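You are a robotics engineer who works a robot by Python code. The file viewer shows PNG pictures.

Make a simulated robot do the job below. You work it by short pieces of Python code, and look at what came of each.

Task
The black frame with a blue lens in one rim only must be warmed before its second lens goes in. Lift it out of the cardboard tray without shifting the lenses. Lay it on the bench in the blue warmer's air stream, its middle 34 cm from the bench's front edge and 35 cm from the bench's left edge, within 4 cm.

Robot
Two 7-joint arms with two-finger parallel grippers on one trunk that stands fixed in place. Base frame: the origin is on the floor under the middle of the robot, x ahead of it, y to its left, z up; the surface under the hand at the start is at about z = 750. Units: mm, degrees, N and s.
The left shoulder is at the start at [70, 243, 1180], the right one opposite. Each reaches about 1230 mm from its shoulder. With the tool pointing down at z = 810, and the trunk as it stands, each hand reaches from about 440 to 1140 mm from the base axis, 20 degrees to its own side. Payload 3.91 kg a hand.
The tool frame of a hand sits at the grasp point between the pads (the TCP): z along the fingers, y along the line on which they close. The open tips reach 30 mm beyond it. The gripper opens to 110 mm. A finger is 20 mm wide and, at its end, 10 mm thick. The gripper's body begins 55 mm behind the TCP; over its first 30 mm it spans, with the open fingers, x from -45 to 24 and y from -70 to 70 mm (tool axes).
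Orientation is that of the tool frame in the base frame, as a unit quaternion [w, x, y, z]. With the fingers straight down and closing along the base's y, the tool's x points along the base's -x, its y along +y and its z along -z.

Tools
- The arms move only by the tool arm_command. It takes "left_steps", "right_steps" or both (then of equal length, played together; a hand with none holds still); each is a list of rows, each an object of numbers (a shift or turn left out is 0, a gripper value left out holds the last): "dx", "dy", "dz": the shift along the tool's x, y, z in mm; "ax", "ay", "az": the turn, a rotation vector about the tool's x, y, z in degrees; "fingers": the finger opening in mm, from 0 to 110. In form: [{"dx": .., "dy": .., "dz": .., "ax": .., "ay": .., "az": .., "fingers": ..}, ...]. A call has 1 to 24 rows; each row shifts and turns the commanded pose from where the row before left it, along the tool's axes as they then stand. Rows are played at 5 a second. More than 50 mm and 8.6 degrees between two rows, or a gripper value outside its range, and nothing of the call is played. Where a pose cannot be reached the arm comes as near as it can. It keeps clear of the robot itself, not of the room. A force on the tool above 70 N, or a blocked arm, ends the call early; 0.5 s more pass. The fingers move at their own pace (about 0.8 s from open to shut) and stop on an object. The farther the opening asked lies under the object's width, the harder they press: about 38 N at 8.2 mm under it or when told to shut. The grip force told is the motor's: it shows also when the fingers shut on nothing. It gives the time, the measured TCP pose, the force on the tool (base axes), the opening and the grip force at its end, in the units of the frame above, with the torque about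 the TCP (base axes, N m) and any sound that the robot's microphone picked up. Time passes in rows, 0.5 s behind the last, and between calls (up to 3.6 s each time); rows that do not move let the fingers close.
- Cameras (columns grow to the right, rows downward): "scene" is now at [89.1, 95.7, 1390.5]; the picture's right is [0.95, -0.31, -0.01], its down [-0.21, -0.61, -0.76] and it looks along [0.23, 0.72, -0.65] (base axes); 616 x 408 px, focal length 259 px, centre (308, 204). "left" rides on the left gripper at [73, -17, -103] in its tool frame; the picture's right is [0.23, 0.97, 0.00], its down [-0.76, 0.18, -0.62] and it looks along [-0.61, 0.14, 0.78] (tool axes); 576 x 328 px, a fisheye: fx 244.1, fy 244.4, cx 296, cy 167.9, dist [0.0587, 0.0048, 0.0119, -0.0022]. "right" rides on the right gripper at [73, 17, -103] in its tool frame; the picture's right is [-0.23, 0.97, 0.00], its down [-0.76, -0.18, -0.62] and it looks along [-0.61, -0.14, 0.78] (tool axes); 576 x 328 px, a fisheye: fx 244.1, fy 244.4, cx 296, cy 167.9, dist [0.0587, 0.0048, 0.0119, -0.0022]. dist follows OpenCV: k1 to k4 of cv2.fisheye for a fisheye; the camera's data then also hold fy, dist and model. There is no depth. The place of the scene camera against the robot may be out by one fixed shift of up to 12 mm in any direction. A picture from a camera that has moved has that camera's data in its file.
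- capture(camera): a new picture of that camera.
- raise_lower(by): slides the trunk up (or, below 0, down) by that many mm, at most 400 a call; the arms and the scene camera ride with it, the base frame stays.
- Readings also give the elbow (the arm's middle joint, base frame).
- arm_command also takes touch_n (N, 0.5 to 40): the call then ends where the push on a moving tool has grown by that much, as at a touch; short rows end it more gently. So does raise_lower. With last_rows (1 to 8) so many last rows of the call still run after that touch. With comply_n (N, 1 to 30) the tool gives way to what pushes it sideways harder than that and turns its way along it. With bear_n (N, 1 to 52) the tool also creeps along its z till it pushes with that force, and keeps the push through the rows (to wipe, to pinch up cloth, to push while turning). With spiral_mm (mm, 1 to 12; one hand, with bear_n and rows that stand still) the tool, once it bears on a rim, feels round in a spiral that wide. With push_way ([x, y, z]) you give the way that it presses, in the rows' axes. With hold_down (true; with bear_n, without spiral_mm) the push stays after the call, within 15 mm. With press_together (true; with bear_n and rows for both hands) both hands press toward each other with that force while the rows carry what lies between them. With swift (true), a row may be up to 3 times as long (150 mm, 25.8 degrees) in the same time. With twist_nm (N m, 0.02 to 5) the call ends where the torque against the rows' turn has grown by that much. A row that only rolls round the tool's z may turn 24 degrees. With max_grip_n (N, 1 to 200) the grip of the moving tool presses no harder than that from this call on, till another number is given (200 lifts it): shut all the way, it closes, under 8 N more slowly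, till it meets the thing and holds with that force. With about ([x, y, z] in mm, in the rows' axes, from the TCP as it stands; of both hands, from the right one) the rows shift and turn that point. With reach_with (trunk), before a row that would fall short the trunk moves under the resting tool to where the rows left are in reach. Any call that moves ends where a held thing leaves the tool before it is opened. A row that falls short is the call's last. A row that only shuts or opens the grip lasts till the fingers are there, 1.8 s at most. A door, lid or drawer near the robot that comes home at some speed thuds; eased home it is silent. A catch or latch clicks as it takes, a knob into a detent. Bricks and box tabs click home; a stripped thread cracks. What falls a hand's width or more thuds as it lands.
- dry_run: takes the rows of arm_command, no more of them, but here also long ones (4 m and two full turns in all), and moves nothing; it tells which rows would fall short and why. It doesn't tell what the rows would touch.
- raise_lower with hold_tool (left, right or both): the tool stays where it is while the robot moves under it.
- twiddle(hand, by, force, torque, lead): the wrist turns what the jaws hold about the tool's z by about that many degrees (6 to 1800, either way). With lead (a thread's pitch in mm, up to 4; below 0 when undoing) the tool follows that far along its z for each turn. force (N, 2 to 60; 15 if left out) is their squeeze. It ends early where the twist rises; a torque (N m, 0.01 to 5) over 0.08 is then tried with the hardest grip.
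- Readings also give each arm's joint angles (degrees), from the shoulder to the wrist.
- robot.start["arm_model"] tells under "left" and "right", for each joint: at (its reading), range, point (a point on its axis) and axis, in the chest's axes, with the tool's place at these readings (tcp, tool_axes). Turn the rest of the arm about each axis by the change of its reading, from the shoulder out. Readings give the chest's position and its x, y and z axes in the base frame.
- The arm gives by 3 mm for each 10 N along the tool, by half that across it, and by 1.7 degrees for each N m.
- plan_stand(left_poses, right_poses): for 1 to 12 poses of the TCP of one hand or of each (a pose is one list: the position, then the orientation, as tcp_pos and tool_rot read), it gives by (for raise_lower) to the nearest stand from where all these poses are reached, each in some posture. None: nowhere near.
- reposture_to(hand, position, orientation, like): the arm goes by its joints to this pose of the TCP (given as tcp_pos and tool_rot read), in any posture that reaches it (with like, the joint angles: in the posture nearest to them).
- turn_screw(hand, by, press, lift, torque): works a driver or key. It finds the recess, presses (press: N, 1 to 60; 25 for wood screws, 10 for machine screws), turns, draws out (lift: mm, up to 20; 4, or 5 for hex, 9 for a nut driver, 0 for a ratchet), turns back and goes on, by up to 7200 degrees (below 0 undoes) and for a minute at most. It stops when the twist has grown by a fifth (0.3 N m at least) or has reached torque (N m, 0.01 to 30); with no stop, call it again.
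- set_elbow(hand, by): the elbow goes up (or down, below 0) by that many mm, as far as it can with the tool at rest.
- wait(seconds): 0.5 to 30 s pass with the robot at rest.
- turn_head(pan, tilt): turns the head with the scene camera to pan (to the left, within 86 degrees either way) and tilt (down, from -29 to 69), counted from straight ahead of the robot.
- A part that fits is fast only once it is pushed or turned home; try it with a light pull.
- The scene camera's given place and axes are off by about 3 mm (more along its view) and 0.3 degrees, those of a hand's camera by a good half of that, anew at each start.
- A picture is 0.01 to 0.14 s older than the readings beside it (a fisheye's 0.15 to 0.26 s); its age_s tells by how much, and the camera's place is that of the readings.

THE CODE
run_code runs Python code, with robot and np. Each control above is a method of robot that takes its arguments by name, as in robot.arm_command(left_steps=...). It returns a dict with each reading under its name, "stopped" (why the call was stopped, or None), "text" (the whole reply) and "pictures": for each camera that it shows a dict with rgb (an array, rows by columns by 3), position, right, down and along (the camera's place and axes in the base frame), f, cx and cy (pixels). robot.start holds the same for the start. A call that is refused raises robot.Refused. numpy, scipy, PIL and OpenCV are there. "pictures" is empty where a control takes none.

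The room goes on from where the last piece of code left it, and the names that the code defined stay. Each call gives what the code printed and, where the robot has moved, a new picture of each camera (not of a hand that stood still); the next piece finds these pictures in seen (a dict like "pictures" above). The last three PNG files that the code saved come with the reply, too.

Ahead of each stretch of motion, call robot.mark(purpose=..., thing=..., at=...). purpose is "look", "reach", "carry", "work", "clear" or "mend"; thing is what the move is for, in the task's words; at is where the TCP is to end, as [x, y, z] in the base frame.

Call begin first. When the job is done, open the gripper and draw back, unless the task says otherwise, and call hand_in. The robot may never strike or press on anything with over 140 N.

Request:
begin()

```text
The code runs in /workdir/runs/start0.
t: 0.0
left_tcp_pos: [455.8, 649.1, 1014.3]
left_tool_rot: [-0.001, 0.0, 1.0, 0.0]
left_ft_force: [0.0, -0.1, -0.6]
left_wrist_torque: [-0.04, 0.0, 0.02]
left_opening: 110.0
left_grasp_force: 0.1
left_joint angles: [-26.1, 66.3, 46.2, 124.4, 81.0, -116.0, 17.9]
left_elbow: [6.8, 752.1, 997.5]
right_tcp_pos: [630.7, 116.5, 994.9]
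right_tool_rot: [0.0, 0.0, 1.0, -0.002]
right_ft_force: [0.3, -0.8, 0.5]
right_wrist_torque: [0.01, 0.0, -0.02]
right_opening: 109.9
right_grasp_force: 0.0
right_joint angles: [80.9, 18.5, -79.1, 110.2, -95.8, 100.3, -89.7]
right_elbow: [591.0, -377.7, 1104.2]
trunk travel left (down, up): [-625.0, 315.0]
chest position: [8.4, 5.5, 1179.1]
chest axes: [[1.0, 0.0004, -0.007], [-0.0004, 1.0, -0.0044], [0.007, 0.0044, 1.0]]
head pan, tilt: [71.8, 40.0]
at 0 s; pictures: scene, right, left
```

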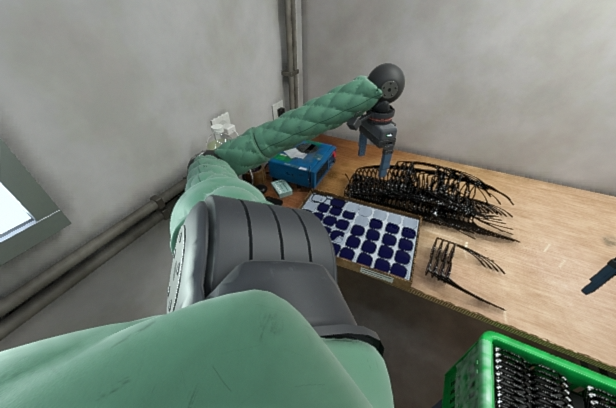

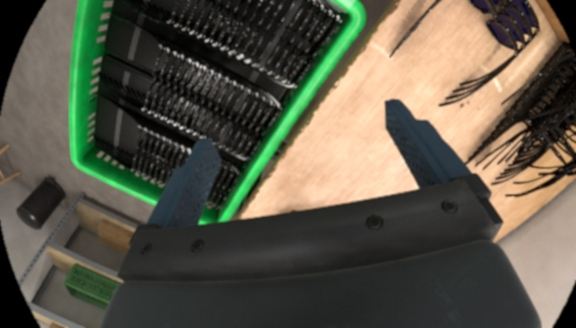

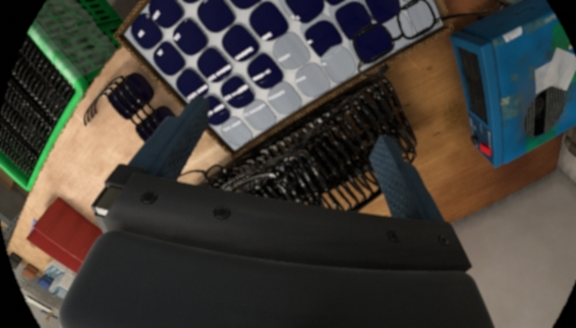

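```python
import cv2, numpy as np
from PIL import Image
print(robot.start.keys())
P=robot.start['pictures']
for k,p in P.items():
    print(k,{a:(b if a!='rgb' else b.shape) for a,b in p.items()})
def big(p,name,s=3,box=None):
    im=p['rgb']
    if box: im=im[box[1]:box[3],box[0]:box[2]]
    Image.fromarray(cv2.resize(np.ascontiguousarray(im),None,fx=s,fy=s,interpolation=cv2.INTER_CUBIC)).save(name)
big(P['scene'],'s.png',5,(180,100,480,320))
big(P['left'],'l.png',3)
print(robot.start['arm_model'])
```

```text
dict_keys(['stopped', 'text', 't', 'left_tcp_pos', 'left_tool_rot', 'left_ft_force', 'left_wrist_torque', 'left_opening', 'left_grasp_force', 'left_joint angles', 'left_elbow', 'right_tcp_pos', 'right_tool_rot', 'right_ft_force', 'right_wrist_torque', 'right_opening', 'right_grasp_force', 'right_joint angles', 'right_elbow', 'trunk travel left (down, up)', 'chest position', 'chest axes', 'head pan, tilt', 'pictures', 'arm_model'])
scene {'position': array([  89.1,   95.7, 1390.5]), 'right': array([ 0.9502, -0.3117, -0.0053]), 'down': array([-0.2058, -0.6146, -0.7615]), 'along': array([ 0.2341,  0.7246, -0.6482]), 'f': 259.3, 'cx': 308.0, 'cy': 204.0, 'age_s': 0.101, 'rgb': (408, 616, 3)}
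right {'position': array([ 557.5,  136.7, 1097. ]), 'right': array([ 2.282e-01,  9.736e-01, -5.000e-04]), 'down': array([ 0.7617, -0.1781,  0.6229]), 'along': array([ 0.6064, -0.1425, -0.7823]), 'f': 244.1, 'cx': 296.0, 'cy': 167.9, 'fy': 244.4, 'dist': array([ 0.0587,  0.0048,  0.0119, -0.0022]), 'model': 'fisheye', 'age_s': 0.243, 'rgb': (328, 576, 3)}
left {'position': array([ 383.5,  631.6, 1119.1]), 'right': array([-2.283e-01,  9.736e-01,  1.000e-04]), 'down': array([0.7628, 0.1788, 0.6214]), 'along': array([ 0.605 ,  0.1419, -0.7835]), 'f': 244.1, 'cx': 296.0, 'cy': 167.9, 'fy': 244.4, 'dist': array([ 0.0587,  0.0048,  0.0119, -0.0022]), 'model': 'fisheye', 'age_s': 0.229, 'rgb': (328, 576, 3)}
{'left': {'at': [-26.12, 66.33, 46.18, 124.38, 81.04, -115.95, 17.94], 'range': [[-66.0, 170.0], [-23.0, 147.0], [-147.0, 147.0], [2.0, 144.0], [-164.0, 164.0], [-115.0, 115.0], [-172.0, 172.0]], 'point': [[61.7, 150.7, 1.8], [61.7, 237.3, 2.2], [33.5, 386.1, -55.8], [1.3, 744.1, -180.2], [150.8, 733.6, -113.6], [439.3, 638.5, 37.9], [440.0, 638.9, -17.1]], 'axis': [[0.0, -1.0, -0.0044], [0.901, 0.0019, -0.4339], [0.1742, -0.9175, 0.3576], [0.3749, -0.274, -0.8856], [-0.8498, 0.2801, -0.4464], [-0.3075, -0.9515, -0.0117], [-0.013, -0.0081, 0.9999]], 'slides': [False, False, False, False, False, False, False], 'tcp': [441.8, 640.0, -152.1], 'tool_axes': [[-0.9999, -0.0004, -0.013], [-0.0005, 1.0, 0.0081], [0.013, 0.0081, -0.9999]]}, 'right': {'at': [80.89, 18.48, -79.06, 110.22, -95.78, 100.27, -89.66], 'range': [[-66.0, 170.0], [-23.0, 147.0], [-147.0, 147.0], [2.0, 144.0], [-164.0, 164.0], [-115.0, 115.0], [-172.0, 172.0]], 'point': [[61.8, -161.1, 0.5], [61.8, -247.7, 0.1], [213.9, -299.0, -23.5], [581.2, -384.2, -73.0], [616.9, -226.3, -46.5], [614.0, 107.2, 16.5], [614.7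, 107.6, -38.5]], 'axis': [[0.0, -1.0, -0.0044], [-0.1515, 0.0044, -0.9885], [0.9375, -0.3163, -0.145], [0.0893, -0.1842, 0.9788], [-0.0084, 0.9826, 0.1857], [-0.9999, -0.0061, -0.0129], [0.0128, 0.0076, -0.9999]], 'slides': [False, False, False, False, False, False, False], 'tcp': [616.5, 108.6, -173.5], 'tool_axes': [[-0.9999, -0.0002, -0.0128], [-0.0003, 1.0, 0.0076], [0.0128, 0.0076, -0.9999]]}}
at 0 s; pictures: s.png, l.png
```

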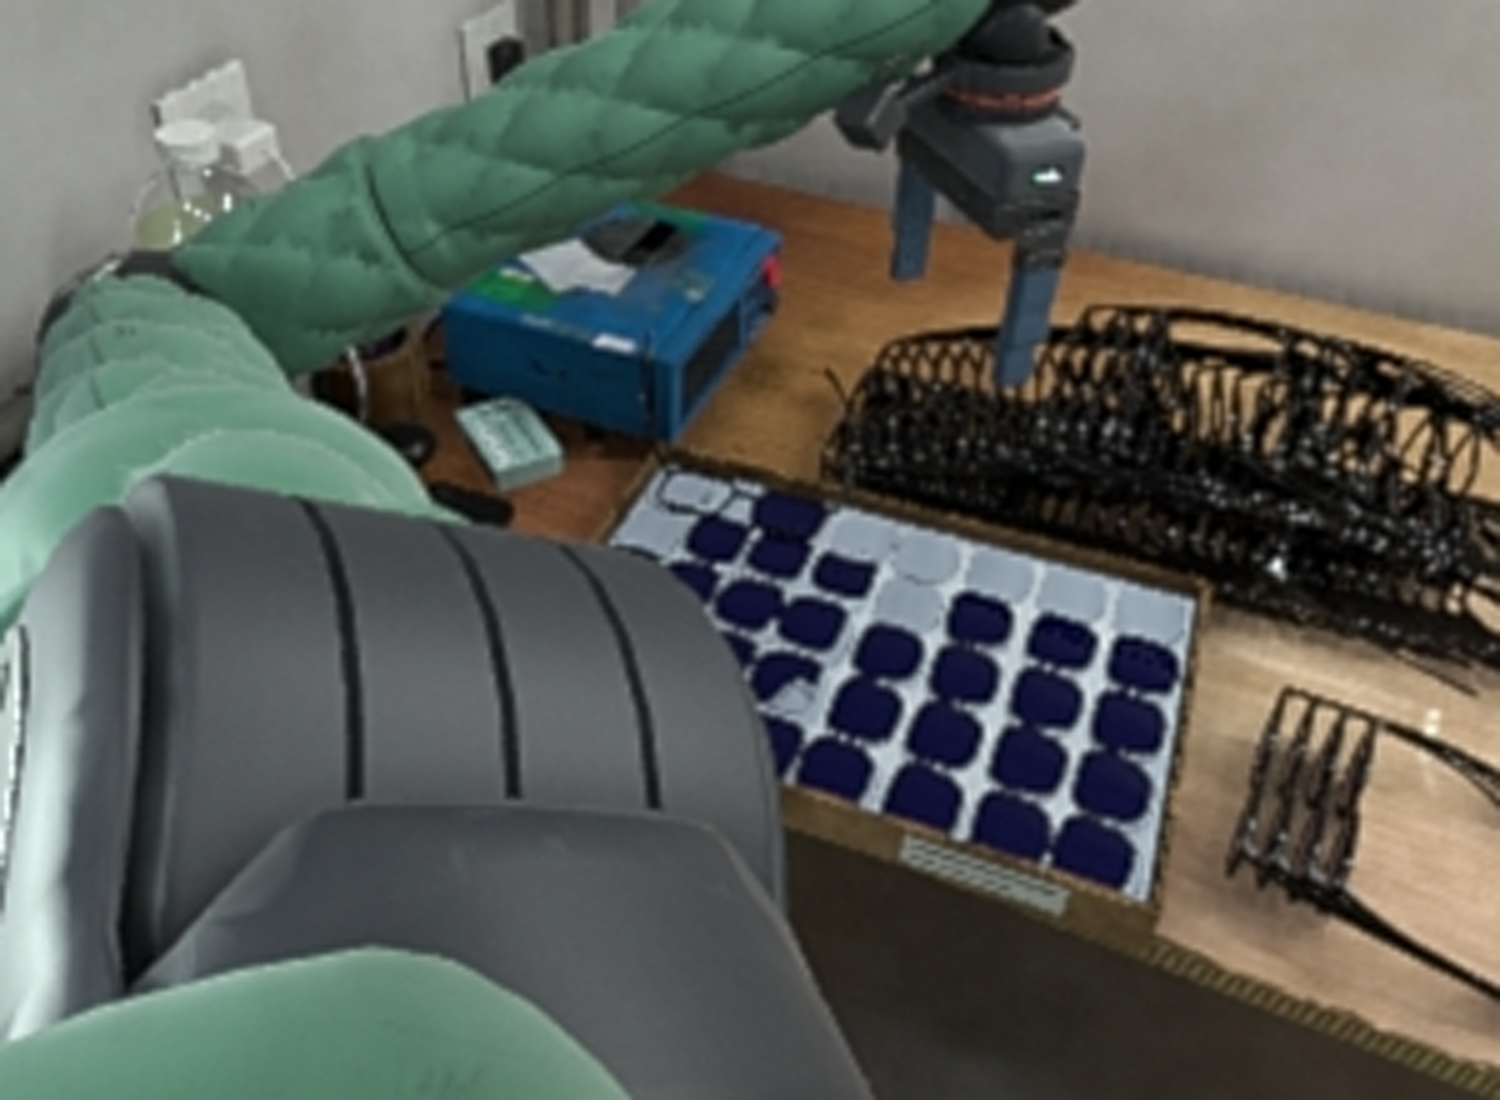

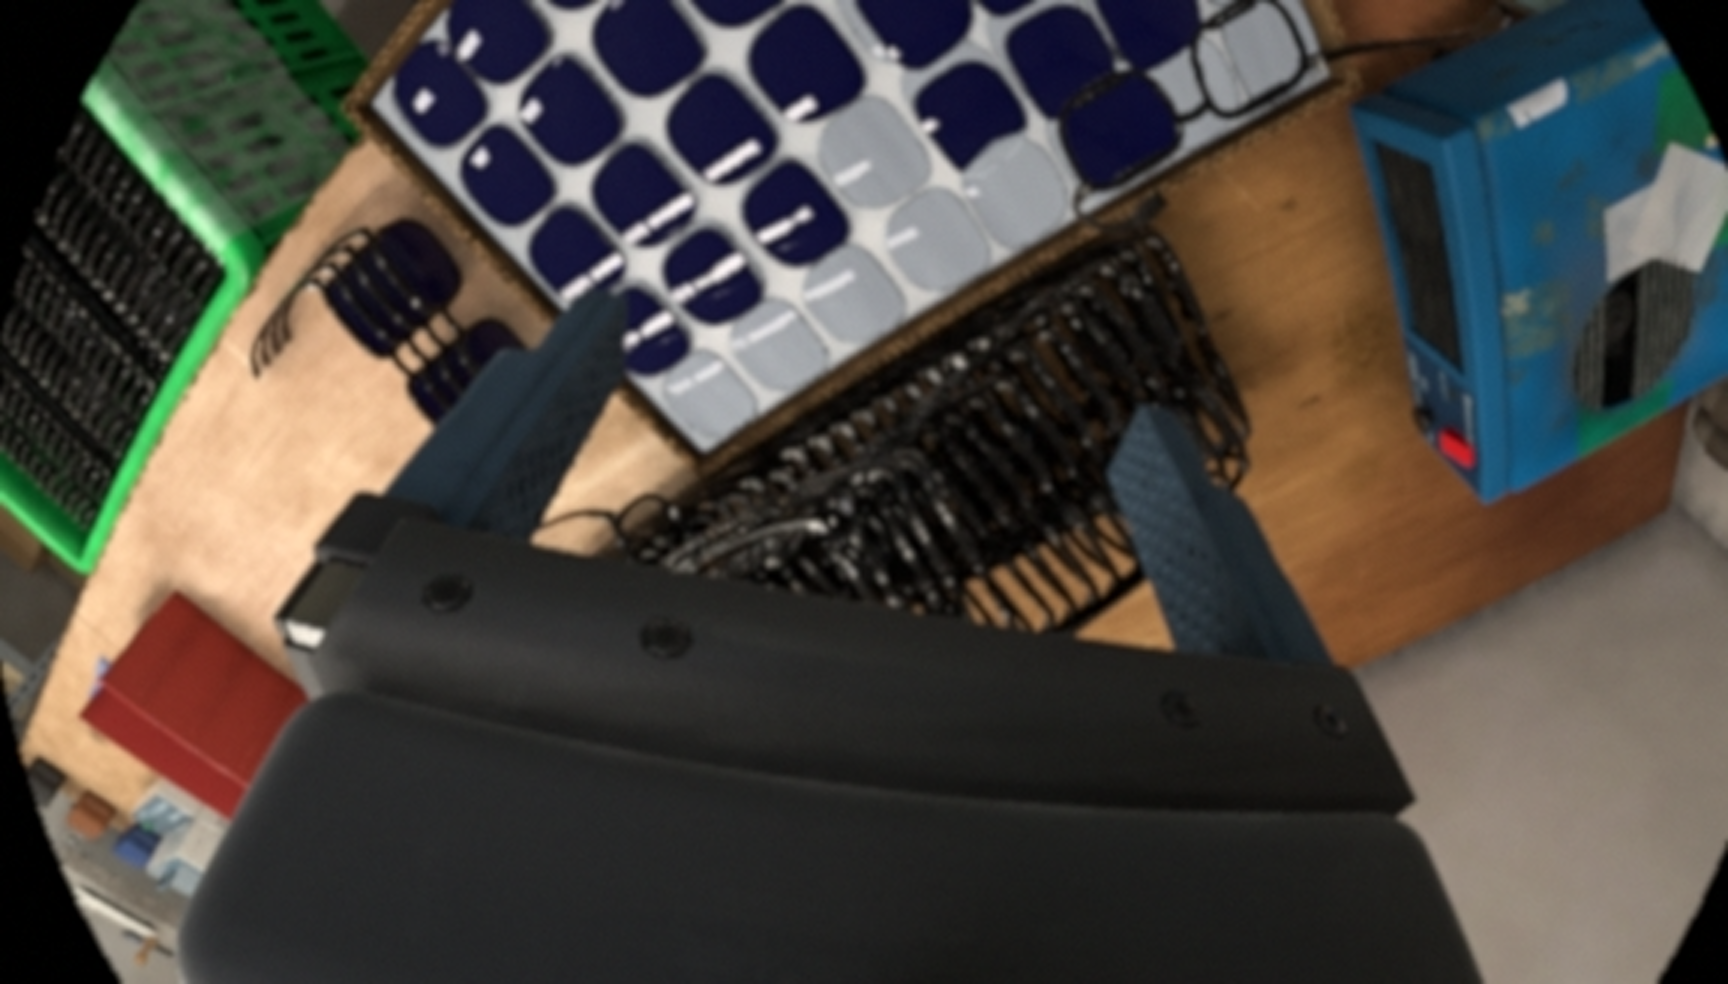

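```python
from scipy.spatial.transform import Rotation as Rot
def ray(p,u,v):
    if p.get('model')=='fisheye':
        x=(u-p['cx'])/p['f']; y=(v-p['cy'])/p['fy']; td=np.hypot(x,y); k=p['dist']; t=td
        for _ in range(30):
            t=td/(1+k[0]*t**2+k[1]*t**4+k[2]*t**6+k[3]*t**8)
        d=np.array([x/td*np.sin(t),y/td*np.sin(t),np.cos(t)])
    else:
        d=np.array([(u-p['cx'])/p['f'],(v-p['cy'])/p['f'],1.])
    w=d[0]*p['right']+d[1]*p['down']+d[2]*p['along']
    return w/np.linalg.norm(w)
def onz(p,u,v,z):
    r=ray(p,u,v); return p['position']+r*(z-p['position'][2])/r[2]
def proj(p,X):
    D=np.asarray(X,float)-p['position']
    x=D@p['right'];y=D@p['down'];z=D@p['along']
    if p.get('model')=='fisheye':
        r=np.hypot(x,y)+1e-9;t=np.arctan2(r,z);k=p['dist']
        td=t*(1+k[0]*t**2+k[1]*t**4+k[2]*t**6+k[3]*t**8)
        return np.stack([p['cx']+p['f']*td*x/r,p['cy']+p['fy']*td*y/r],-1)
    z=np.where(z>1,z,1e-3)
    return np.stack([p['cx']+p['f']*x/z,p['cy']+p['f']*y/z],-1)
def tri(*obs):
    A=np.zeros((3,3));b=np.zeros(3)
    for p,u,v in obs:
        r=ray(p,u,v);M=np.eye(3)-np.outer(r,r);A+=M;b+=M@p['position']
    X=np.linalg.solve(A,b)
    return X.round(1),[ (proj(p,X)-[u,v]).round(1) for p,u,v in obs]
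def avg(cam,n=8):
    L=[robot.capture(camera=cam)['pictures'][cam] for _ in range(n)]
    p=dict(L[-1]);p['rgb']=np.mean([q['rgb'].astype(float) for q in L],0).round().astype(np.uint8);return p
def ortho(p,z,x0,x1,y0,y1,s=1.5,grid=50):
    xs=np.arange(x0,x1,1/s);ys=np.arange(y1,y0,-1/s)
    X,Y=np.meshgrid(xs,ys);uv=proj(p,np.stack([X,Y,np.full_like(X,z)],-1)).astype(np.float32)
    im=cv2.remap(p['rgb'],uv[...,0],uv[...,1],cv2.INTER_CUBIC)
    if grid:
        for x in range(int(np.ceil(x0/grid))*grid,x1,grid):
            cv2.putText(im,str(x),(int((x-x0)*s),12),0,0.4,(255,255,0))
            for y in range(int(np.ceil(y0/grid))*grid,y1,grid):
                cv2.circle(im,(int((x-x0)*s),int((y1-y)*s)),1,(255,255,0),-1)
                cv2.putText(im,str(y),(0,int((y1-y)*s)),0,0.4,(255,255,0))
    return im
S0=avg('scene');L0=avg('left');R0=avg('right')
Image.fromarray(ortho(S0,750,-100,900,200,1300,1.1)).save('a.png')
Image.fromarray(ortho(L0,750,-100,900,200,1300,1.1)).save('b.png')
big(L0,'l.png',8,(330,0,530,120))
```

```text
at 0 s; pictures: a.png, b.png, l.png
```

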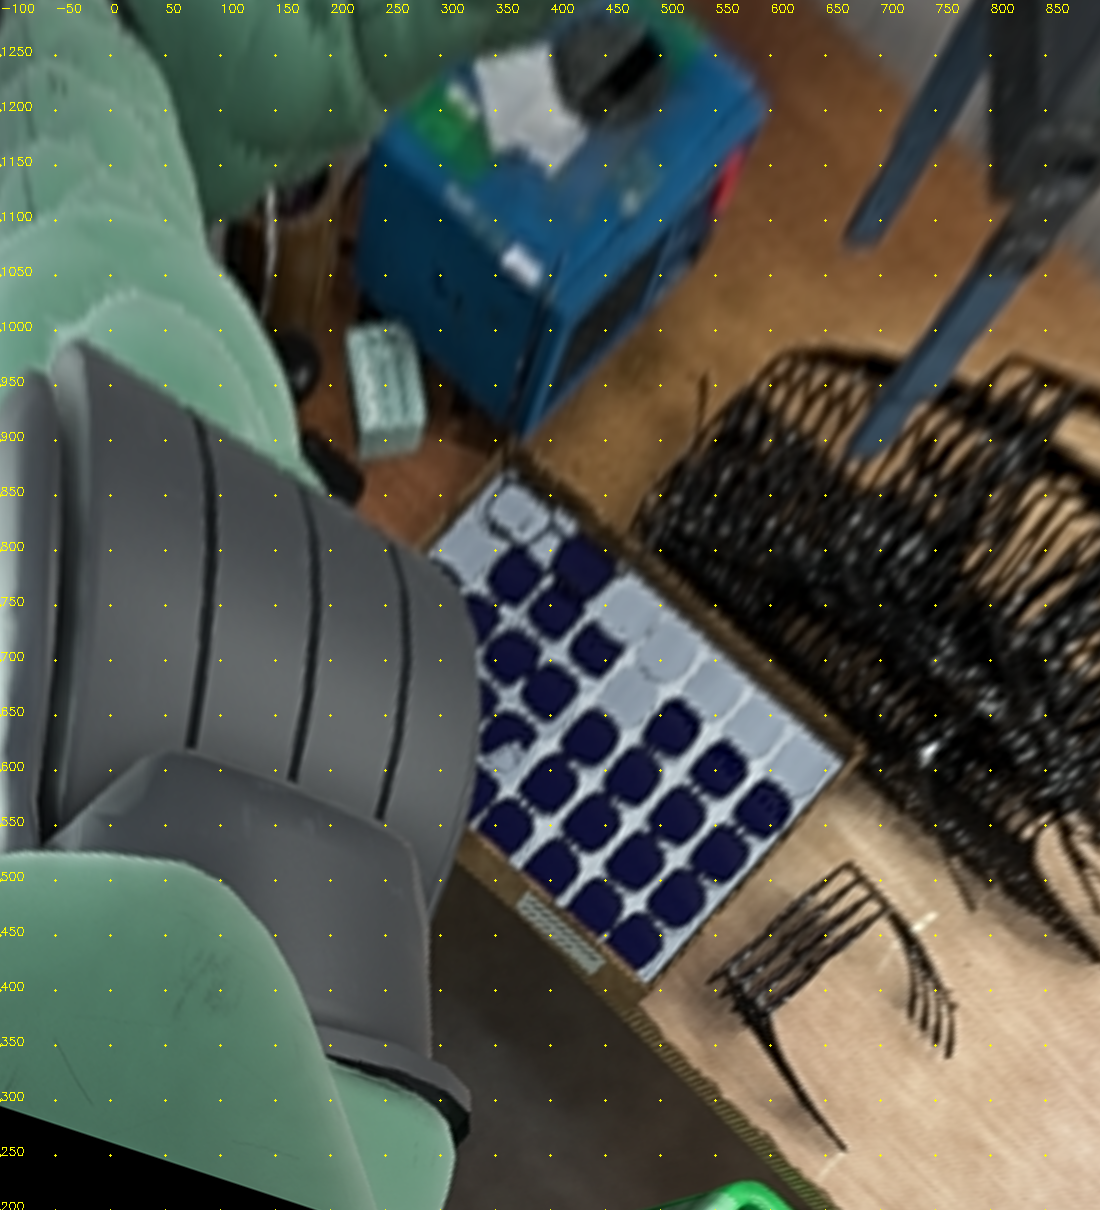

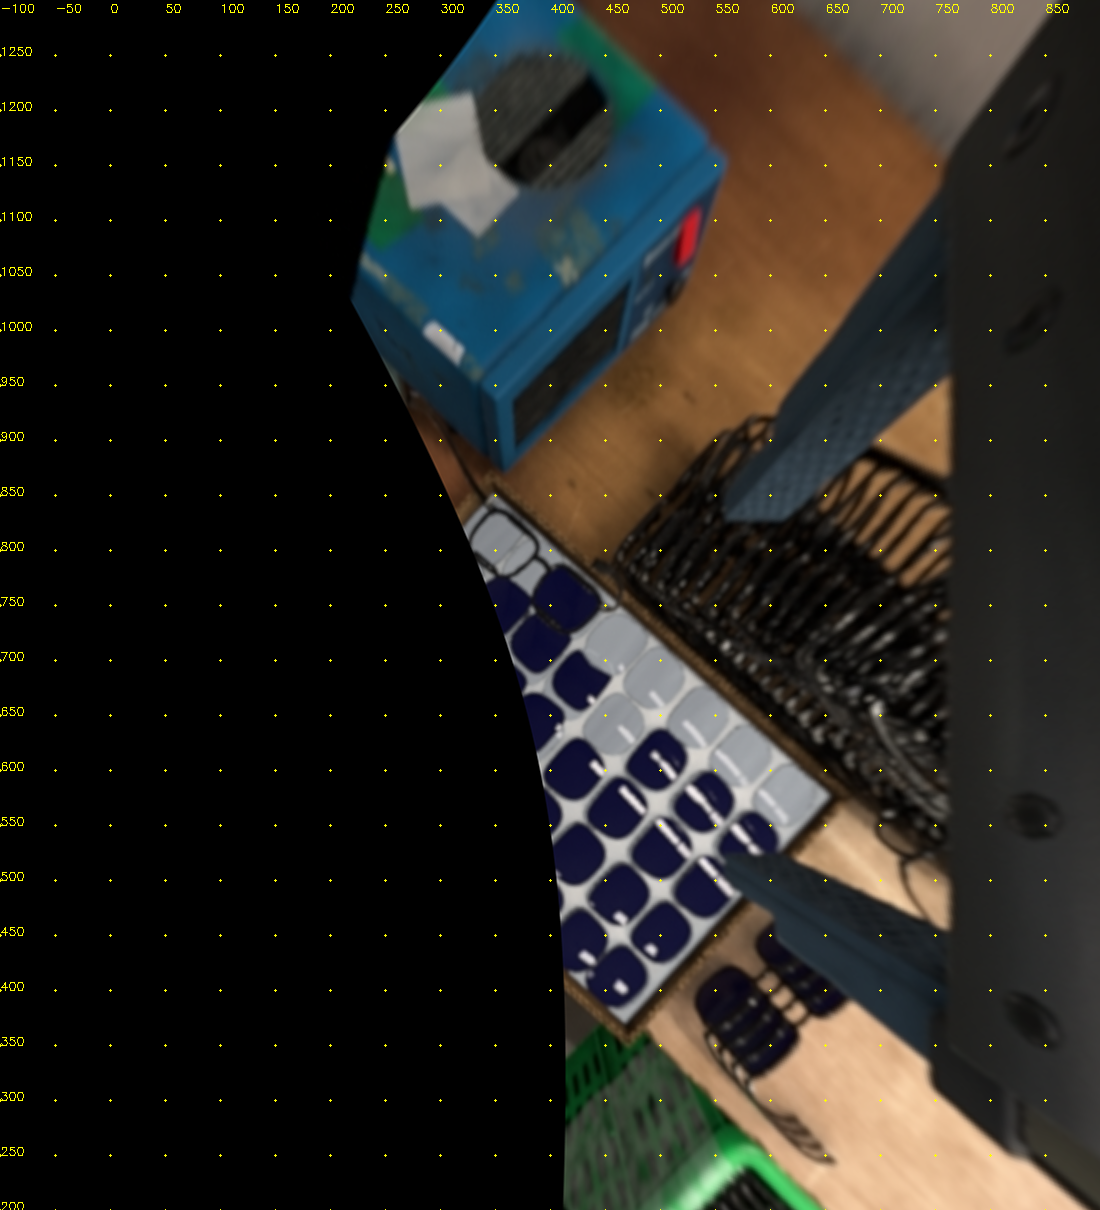

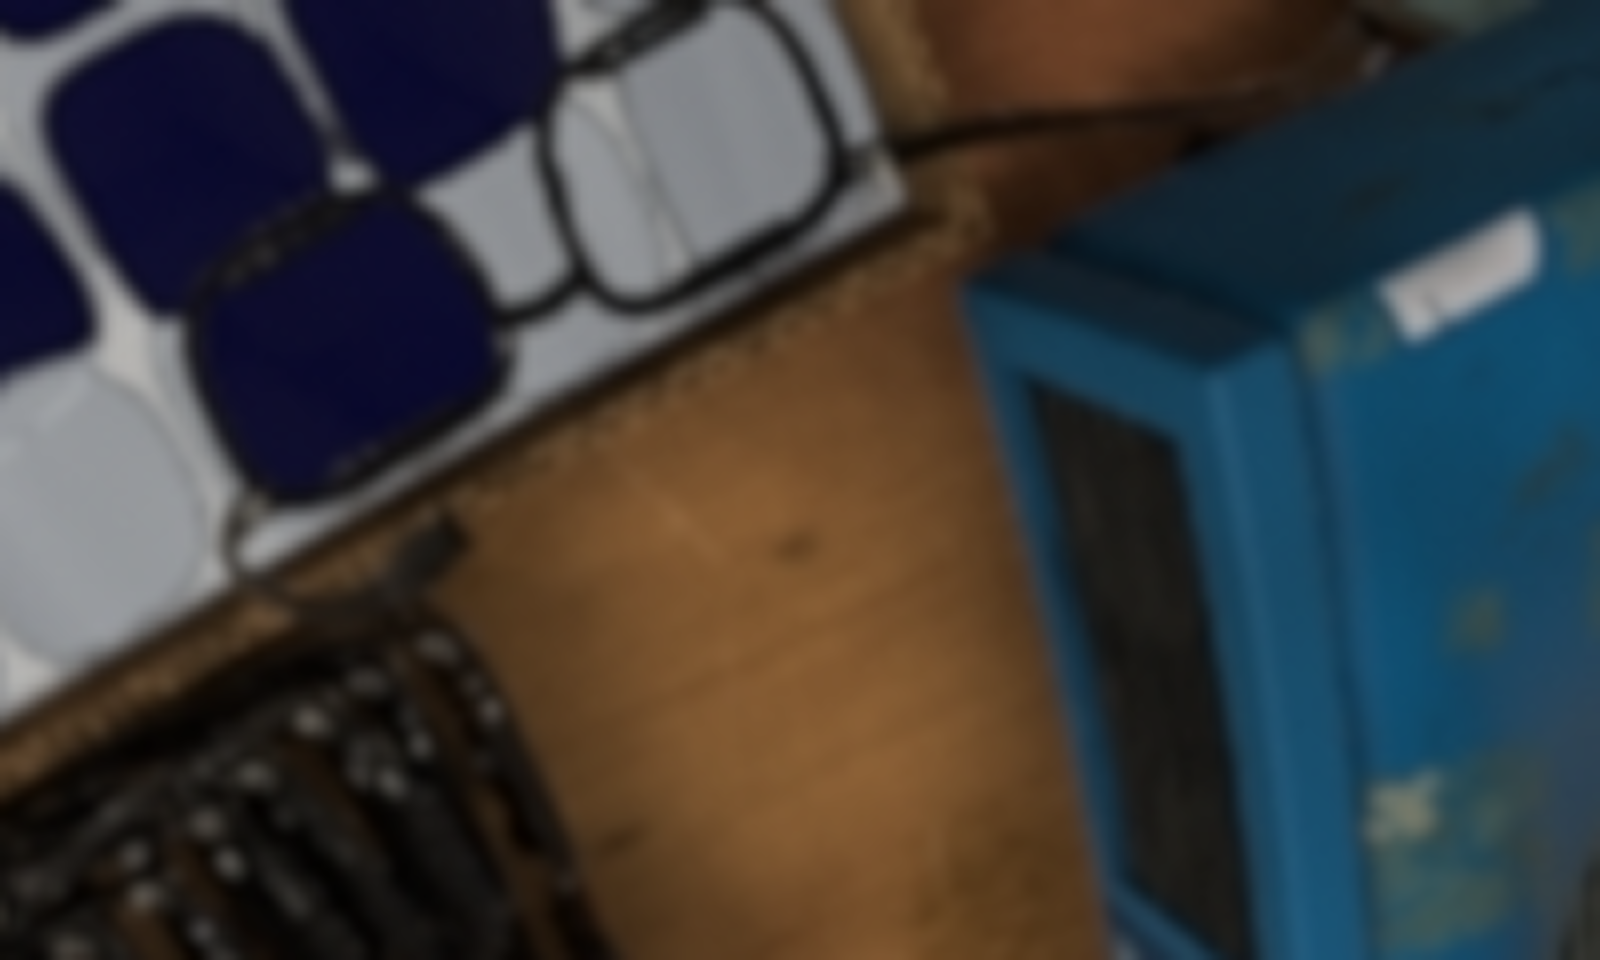

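```python
def zoom(p,name,s,box,pts=None,gamma=1.0,step=10):
    im=p['rgb'][box[1]:box[3],box[0]:box[2]]
    im=(255*(im/255.)**gamma).astype(np.uint8)
    im=cv2.resize(np.ascontiguousarray(im),None,fx=s,fy=s,interpolation=cv2.INTER_CUBIC)
    f=lambda u,v:(int((u-box[0]+.5)*s),int((v-box[1]+.5)*s))
    for u in range(-(-box[0]//step)*step,box[2],step):
        x=f(u,0)[0];cv2.line(im,(x,0),(x,8),(255,255,0));cv2.putText(im,str(u),(x-12,20),0,0.4,(255,255,0))
    for v in range(-(-box[1]//step)*step,box[3],step):
        y=f(0,v)[1];cv2.line(im,(0,y),(8,y),(255,255,0));cv2.putText(im,str(v),(10,y+4),0,0.4,(255,255,0))
    if pts is not None:
        for X in pts:
            u,v=proj(p,X);cv2.circle(im,f(u,v),3,(255,0,0),-1)
    Image.fromarray(im).save(name)
lt=np.array(robot.start['left_tcp_pos']);rt=np.array(robot.start['right_tcp_pos'])
tips=[t+[a,b,-30] for t in (lt,rt) for a in (-10,10) for b in (-65,-55,55,65)]
zoom(S0,'a.png',10,(270,125,410,235),tips,0.7)
zoom(S0,'b.png',6,(390,200,616,380),tips,0.7)
zoom(L0,'c.png',3,(0,0,576,328),tips,0.7,20)
```

```text
at 0 s; pictures: a.png, b.png, c.png
```

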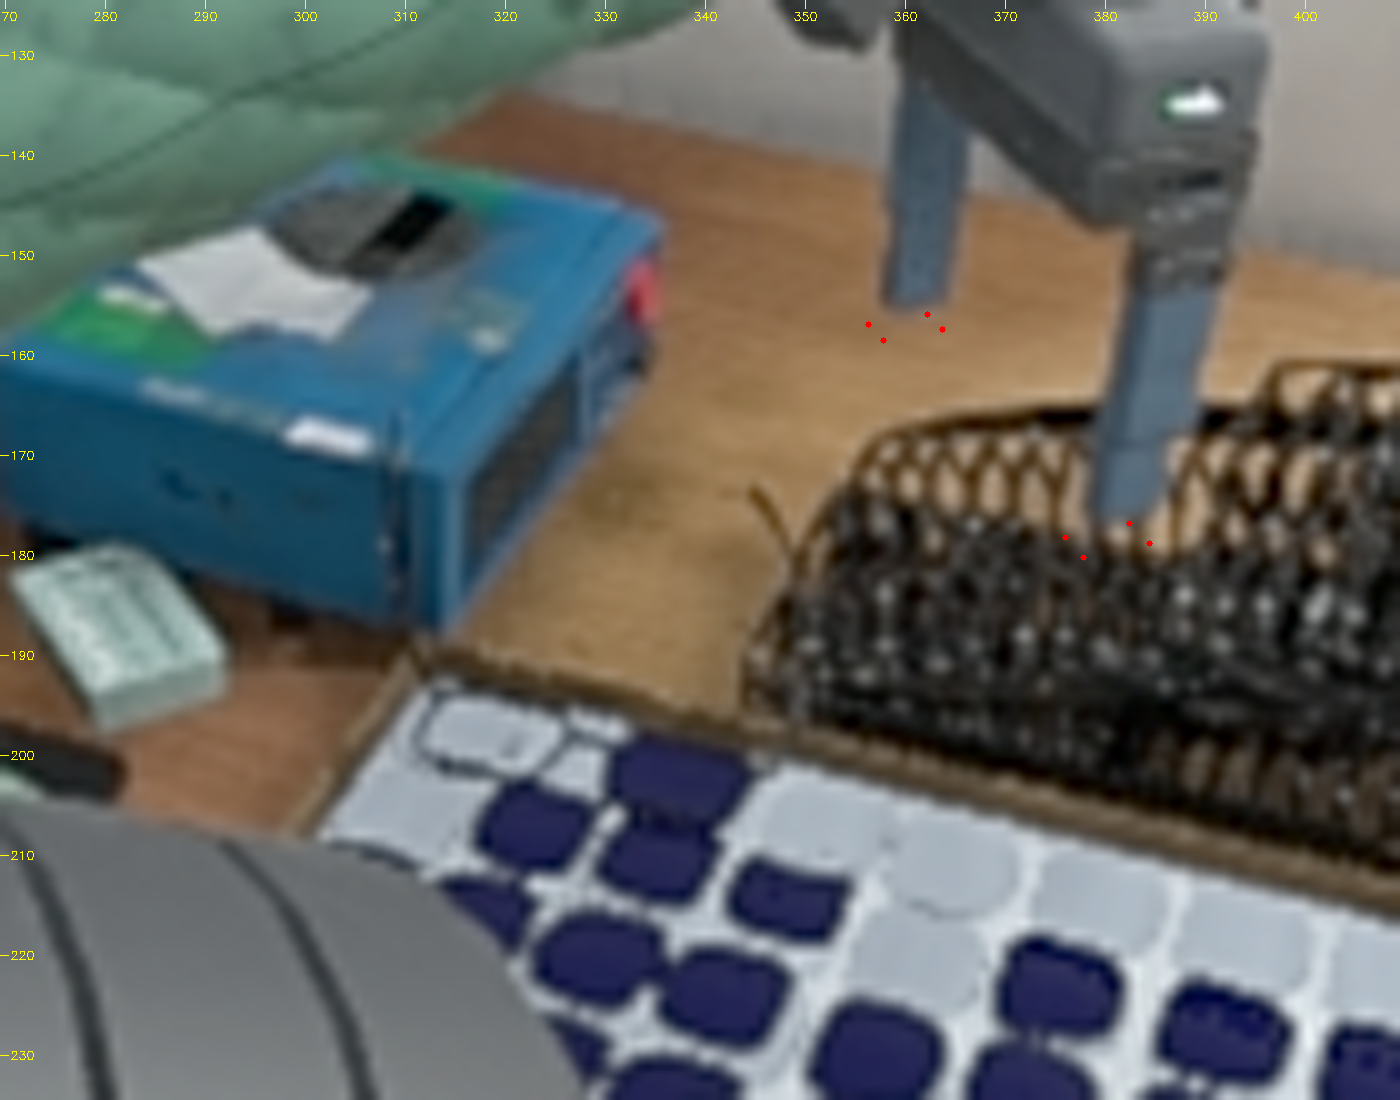

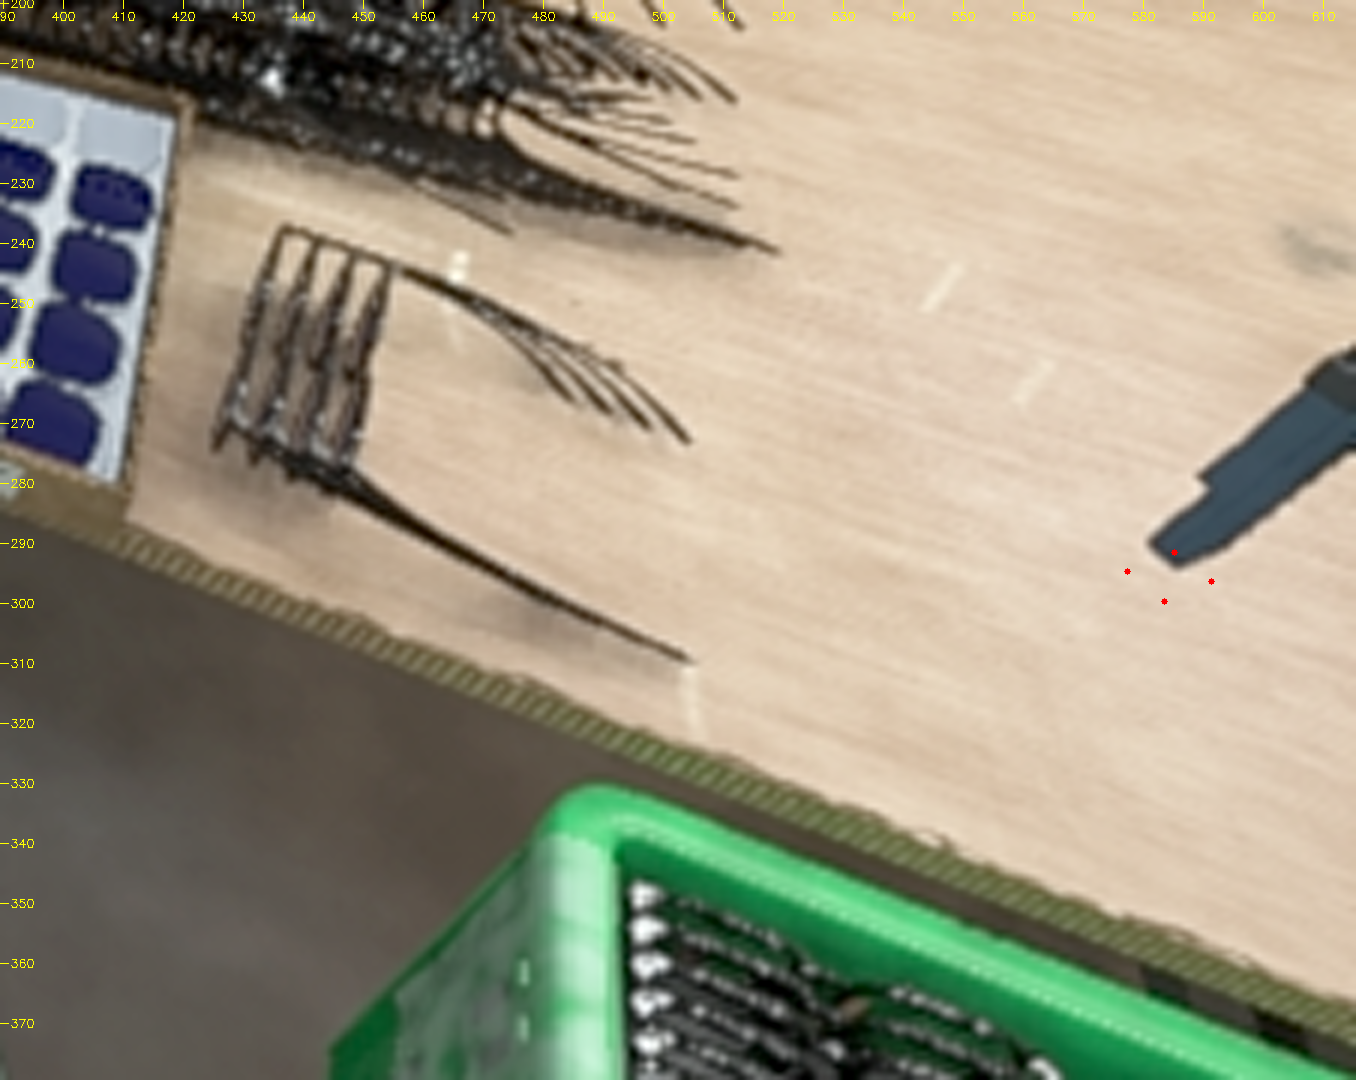

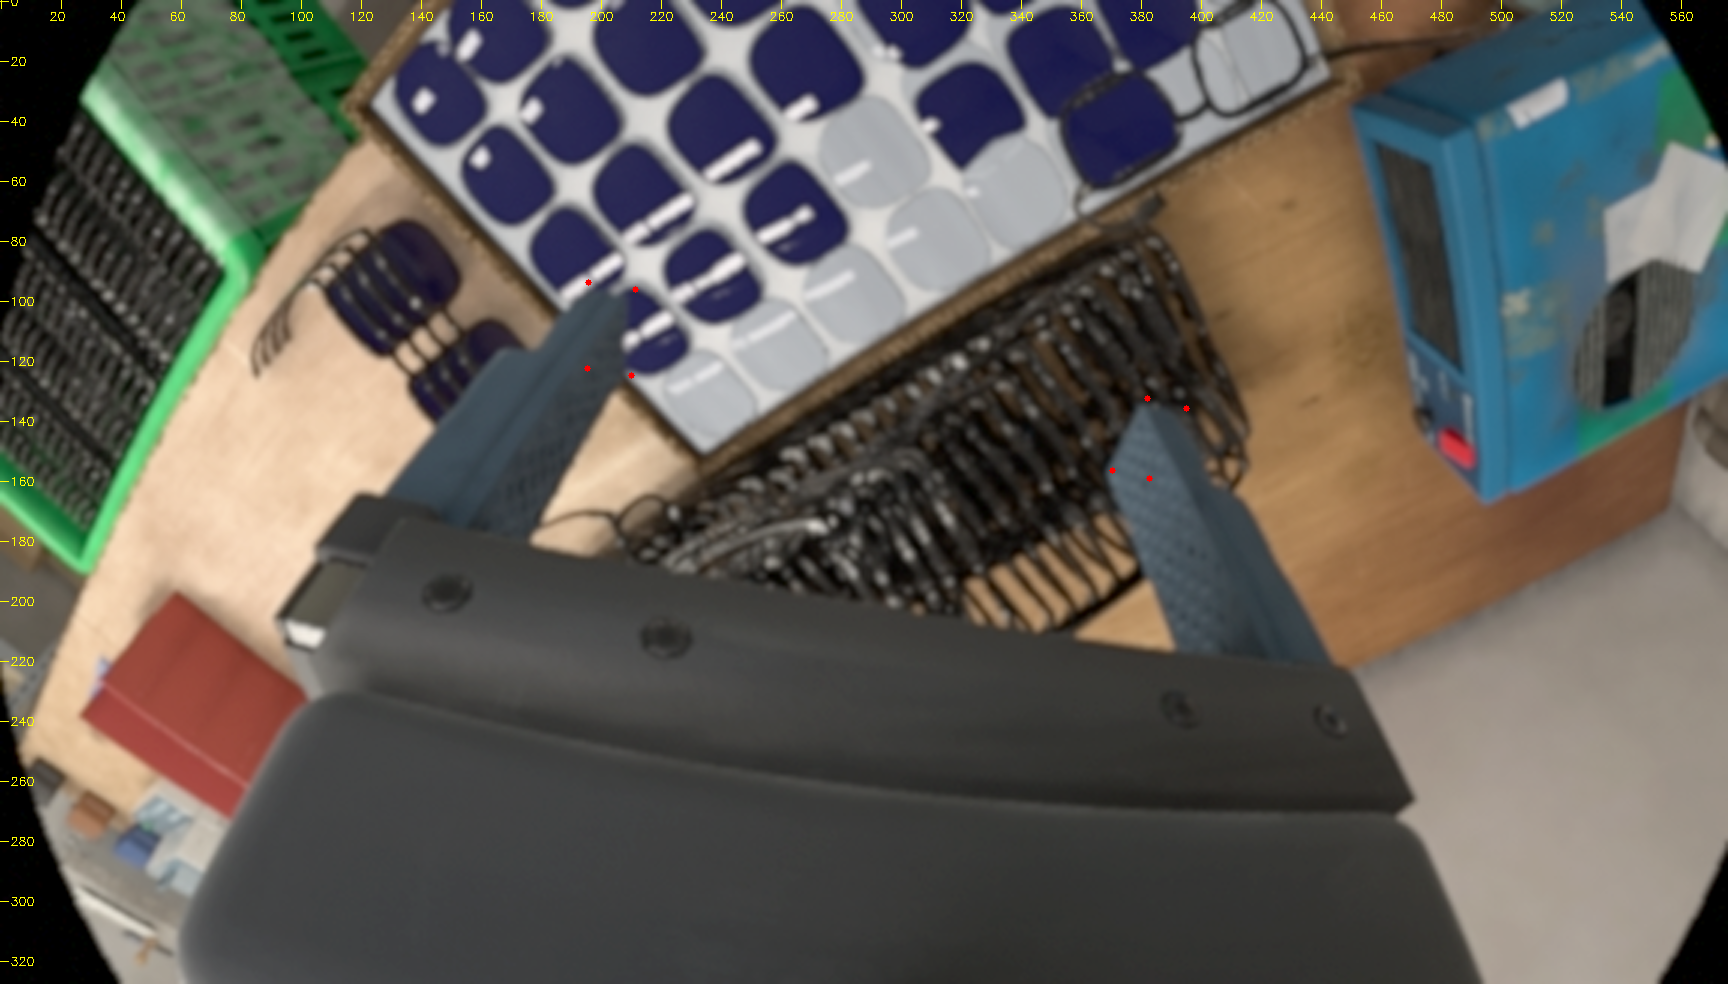

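```python
from scipy.optimize import least_squares
def adj(p,x):
    q=dict(p);q['position']=p['position']+x[:3];R=Rot.from_rotvec(np.radians(x[3:6]))
    for k in('right','down','along'):q[k]=R.apply(p[k])
    return q
known=[(lt+[0,59,-30],(361.1,154.6)),(lt+[0,-59,-30],(381.9,175.4)),(rt+[0,59,-30],(587,290.6))]
pairs={'lensA':((375.5,223.2),(265,70.5)),'lensB':((391.8,227.8),(237,91.5)),'lensC':((357.3,230.2),(268,20.5)),
'lensD':((405,244),(191.5,85)),'lensE':((402,256.6),(168.7,57.7)),'lensF':((398.5,270),(146,31.5)),'frameblue':((337.3,202.3),(372.7,42.5)),
'empty':((318.7,197.9),(416,18.5)),'sticker':((302.3,168.2),(512,34)),'red':((333.7,153.8),(485,148.5)),'warmcorner':((313.5,187.7),(450,35.5)),'benchcorner':((320.5,133.3),(556.5,169))}
def res(x):
    s=adj(S0,x[:6]);l=adj(L0,x[6:12]);r=[]
    for X,uv in known:r+=list((proj(s,X)-uv)/0.6)
    for k,(a,b) in pairs.items():
        r1=ray(s,*a);r2=ray(l,*b);n=np.cross(r1,r2);n/=np.linalg.norm(n)
        r.append(n@(s['position']-l['position'])/2.5)
    return np.r_[r,x[:3]/8,x[3:6]/.3,x[6:9]/1.7,x[9:]/.2]
o=least_squares(res,np.zeros(12));print(o.x.round(2),o.fun.round(1))
Sx=o.x[:6];S=adj(S0,Sx);L=adj(L0,o.x[6:])
for k,(a,b) in pairs.items():print(k,tri((S,*a),(L,*b)))
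print('tipR',tri((S,344.8,173.2),(L,386.5,65.5)))
print('hingeR',tri((S,346.5,201),(L,359,64)))
print('hingeL',tri((S,312.5,193),(L,437,19)))
```

```text
[-8.41 -2.8  -7.14  0.15 -0.06 -0.37 -1.38  0.33 -0.56 -0.22  0.11  0.26] [-0.2  0.7 -1.3  0.2  0.3 -0.2 -1.  -0.7 -0.2 -0.1 -0.7 -0.3  0.2  0.9
  1.7  1.1  1.7 -4.7 -1.1 -0.3 -0.9  0.5 -0.2 -1.2 -0.8  0.2 -0.3 -1.1
  0.5  1.3]
lensA (array([487.2, 609.9, 773.7]), [array([-0.4,  0.1]), array([-0.5,  0.7])])
lensB (array([527.5, 574.1, 773. ]), [array([-0.3,  0.1]), array([-0.3,  0.6])])
lensC (array([416.6, 601. , 772.8]), [array([-0.1,  0. ]), array([-0.1,  0.1])])
lensD (array([529.5, 501.6, 771.6]), [array([-0.,  0.]), array([-0.1,  0.1])])
lensE (array([491.8, 462.8, 771.8]), [array([-0.3,  0.1]), array([-0.2,  0.5])])
lensF (array([455.3, 425.2, 772.8]), [array([-0.1,  0.1]), array([-0.1,  0.3])])
frameblue (array([407.7, 743.5, 780.7]), [array([0.1, 0. ]), array([ 0.1, -0.1])])
empty (array([354.9, 792.4, 777.1]), [array([0.3, 0.2]), array([ 0.7, -0.4])])
sticker (array([322.8, 886.6, 855.4]), [array([0.4, 0.5]), array([ 1.7, -0.1])])
red (array([481.3, 959.7, 849.5]), [array([0.3, 0.2]), array([ 0.8, -0.1])])
warmcorner (array([355.9, 850.8, 782. ]), [array([0.5, 0.3]), array([ 1.4, -0.5])])
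benchcorner (array([ 440. , 1014.3,  929. ]), [array([-0.1, -1.5]), array([-3. , -2.9])])
tipR (array([410.6, 714.3, 923.7]), [array([0.1, 0.1]), array([ 0.4, -0.3])])
hingeR (array([440.6, 734.4, 785. ]), [array([0.3, 0.1]), array([ 0.6, -0.5])])
hingeL (array([342.4, 822.4, 780. ]), [array([0.6, 0.4]), array([ 1.8, -0.7])])
at 0 s; pictures: none, as the robot has not moved
```

```python
del pairs['benchcorner']
o=least_squares(res,np.zeros(12));print(o.x.round(2),o.fun.round(1))
Sx=o.x[:6];S=adj(S0,Sx);L=adj(L0,o.x[6:])
for k,(a,b) in pairs.items():print(k,tri((S,*a),(L,*b)))
print('tipR',tri((S,344.8,173.2),(L,386.5,65.5)))
print('hingeR',tri((S,346.5,201),(L,359,64)))
print('hingeL',tri((S,312.5,193),(L,437,19)))
for n,p in (('a',S),('b',L),('c',R0)):
    Image.fromarray(ortho(p,762,100,1100,50,1400,1.0)).save(n+'.png')
```

```text
[-6.8  -1.73 -5.25 -0.15  0.05 -0.23 -0.62  0.78  0.91  0.1   0.05  0.08] [ 0.3 -0.3 -0.9 -0.6  0.   0.3 -0.4 -0.   0.   0.4 -0.4 -0.3  0.2  0.3
  0.1  0.1  0.8 -0.9 -0.2 -0.7 -0.5  0.2 -0.8 -0.4  0.5  0.5  0.5  0.2
  0.4]
lensA (array([489.5, 611.8, 768.5]), [array([-0.1,  0. ]), array([-0.2,  0.3])])
lensB (array([529.8, 575.4, 768.7]), [array([0., 0.]), array([-0.,  0.])])
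lensC (array([418.1, 602.8, 767.5]), [array([0., 0.]), array([ 0., -0.])])
lensD (array([531.3, 502.2, 768.2]), [array([ 0.2, -0. ]), array([ 0.1, -0.3])])
lensE (array([493.2, 463.1, 768.6]), [array([-0.1,  0.1]), array([-0.1,  0.3])])
lensF (array([456.4, 425.3, 769.7]), [array([-0.1,  0. ]), array([-0.1,  0.2])])
frameblue (array([410. , 749.4, 771.9]), [array([0.1, 0. ]), array([ 0.1, -0.1])])
empty (array([356.3, 799.8, 767.7]), [array([0.1, 0.1]), array([ 0.2, -0.1])])
sticker (array([323.5, 897. , 847.2]), [array([0., 0.]), array([ 0.1, -0. ])])
red (array([494.1, 992.8, 826.1]), [array([0. , 0.1]), array([ 0.1, -0. ])])
warmcorner (array([357.6, 861.1, 771.2]), [array([0.2, 0.2]), array([ 0.7, -0.2])])
tipR (array([412.9, 719.4, 917.5]), [array([0.2, 0.1]), array([ 0.6, -0.4])])
hingeR (array([443.6, 740.1, 776.3]), [array([0.4, 0.1]), array([ 0.8, -0.7])])
hingeL (array([343.6, 831. , 770.2]), [array([0.4, 0.3]), array([ 1.1, -0.4])])
at 0 s; pictures: a.png, b.png, c.png
```

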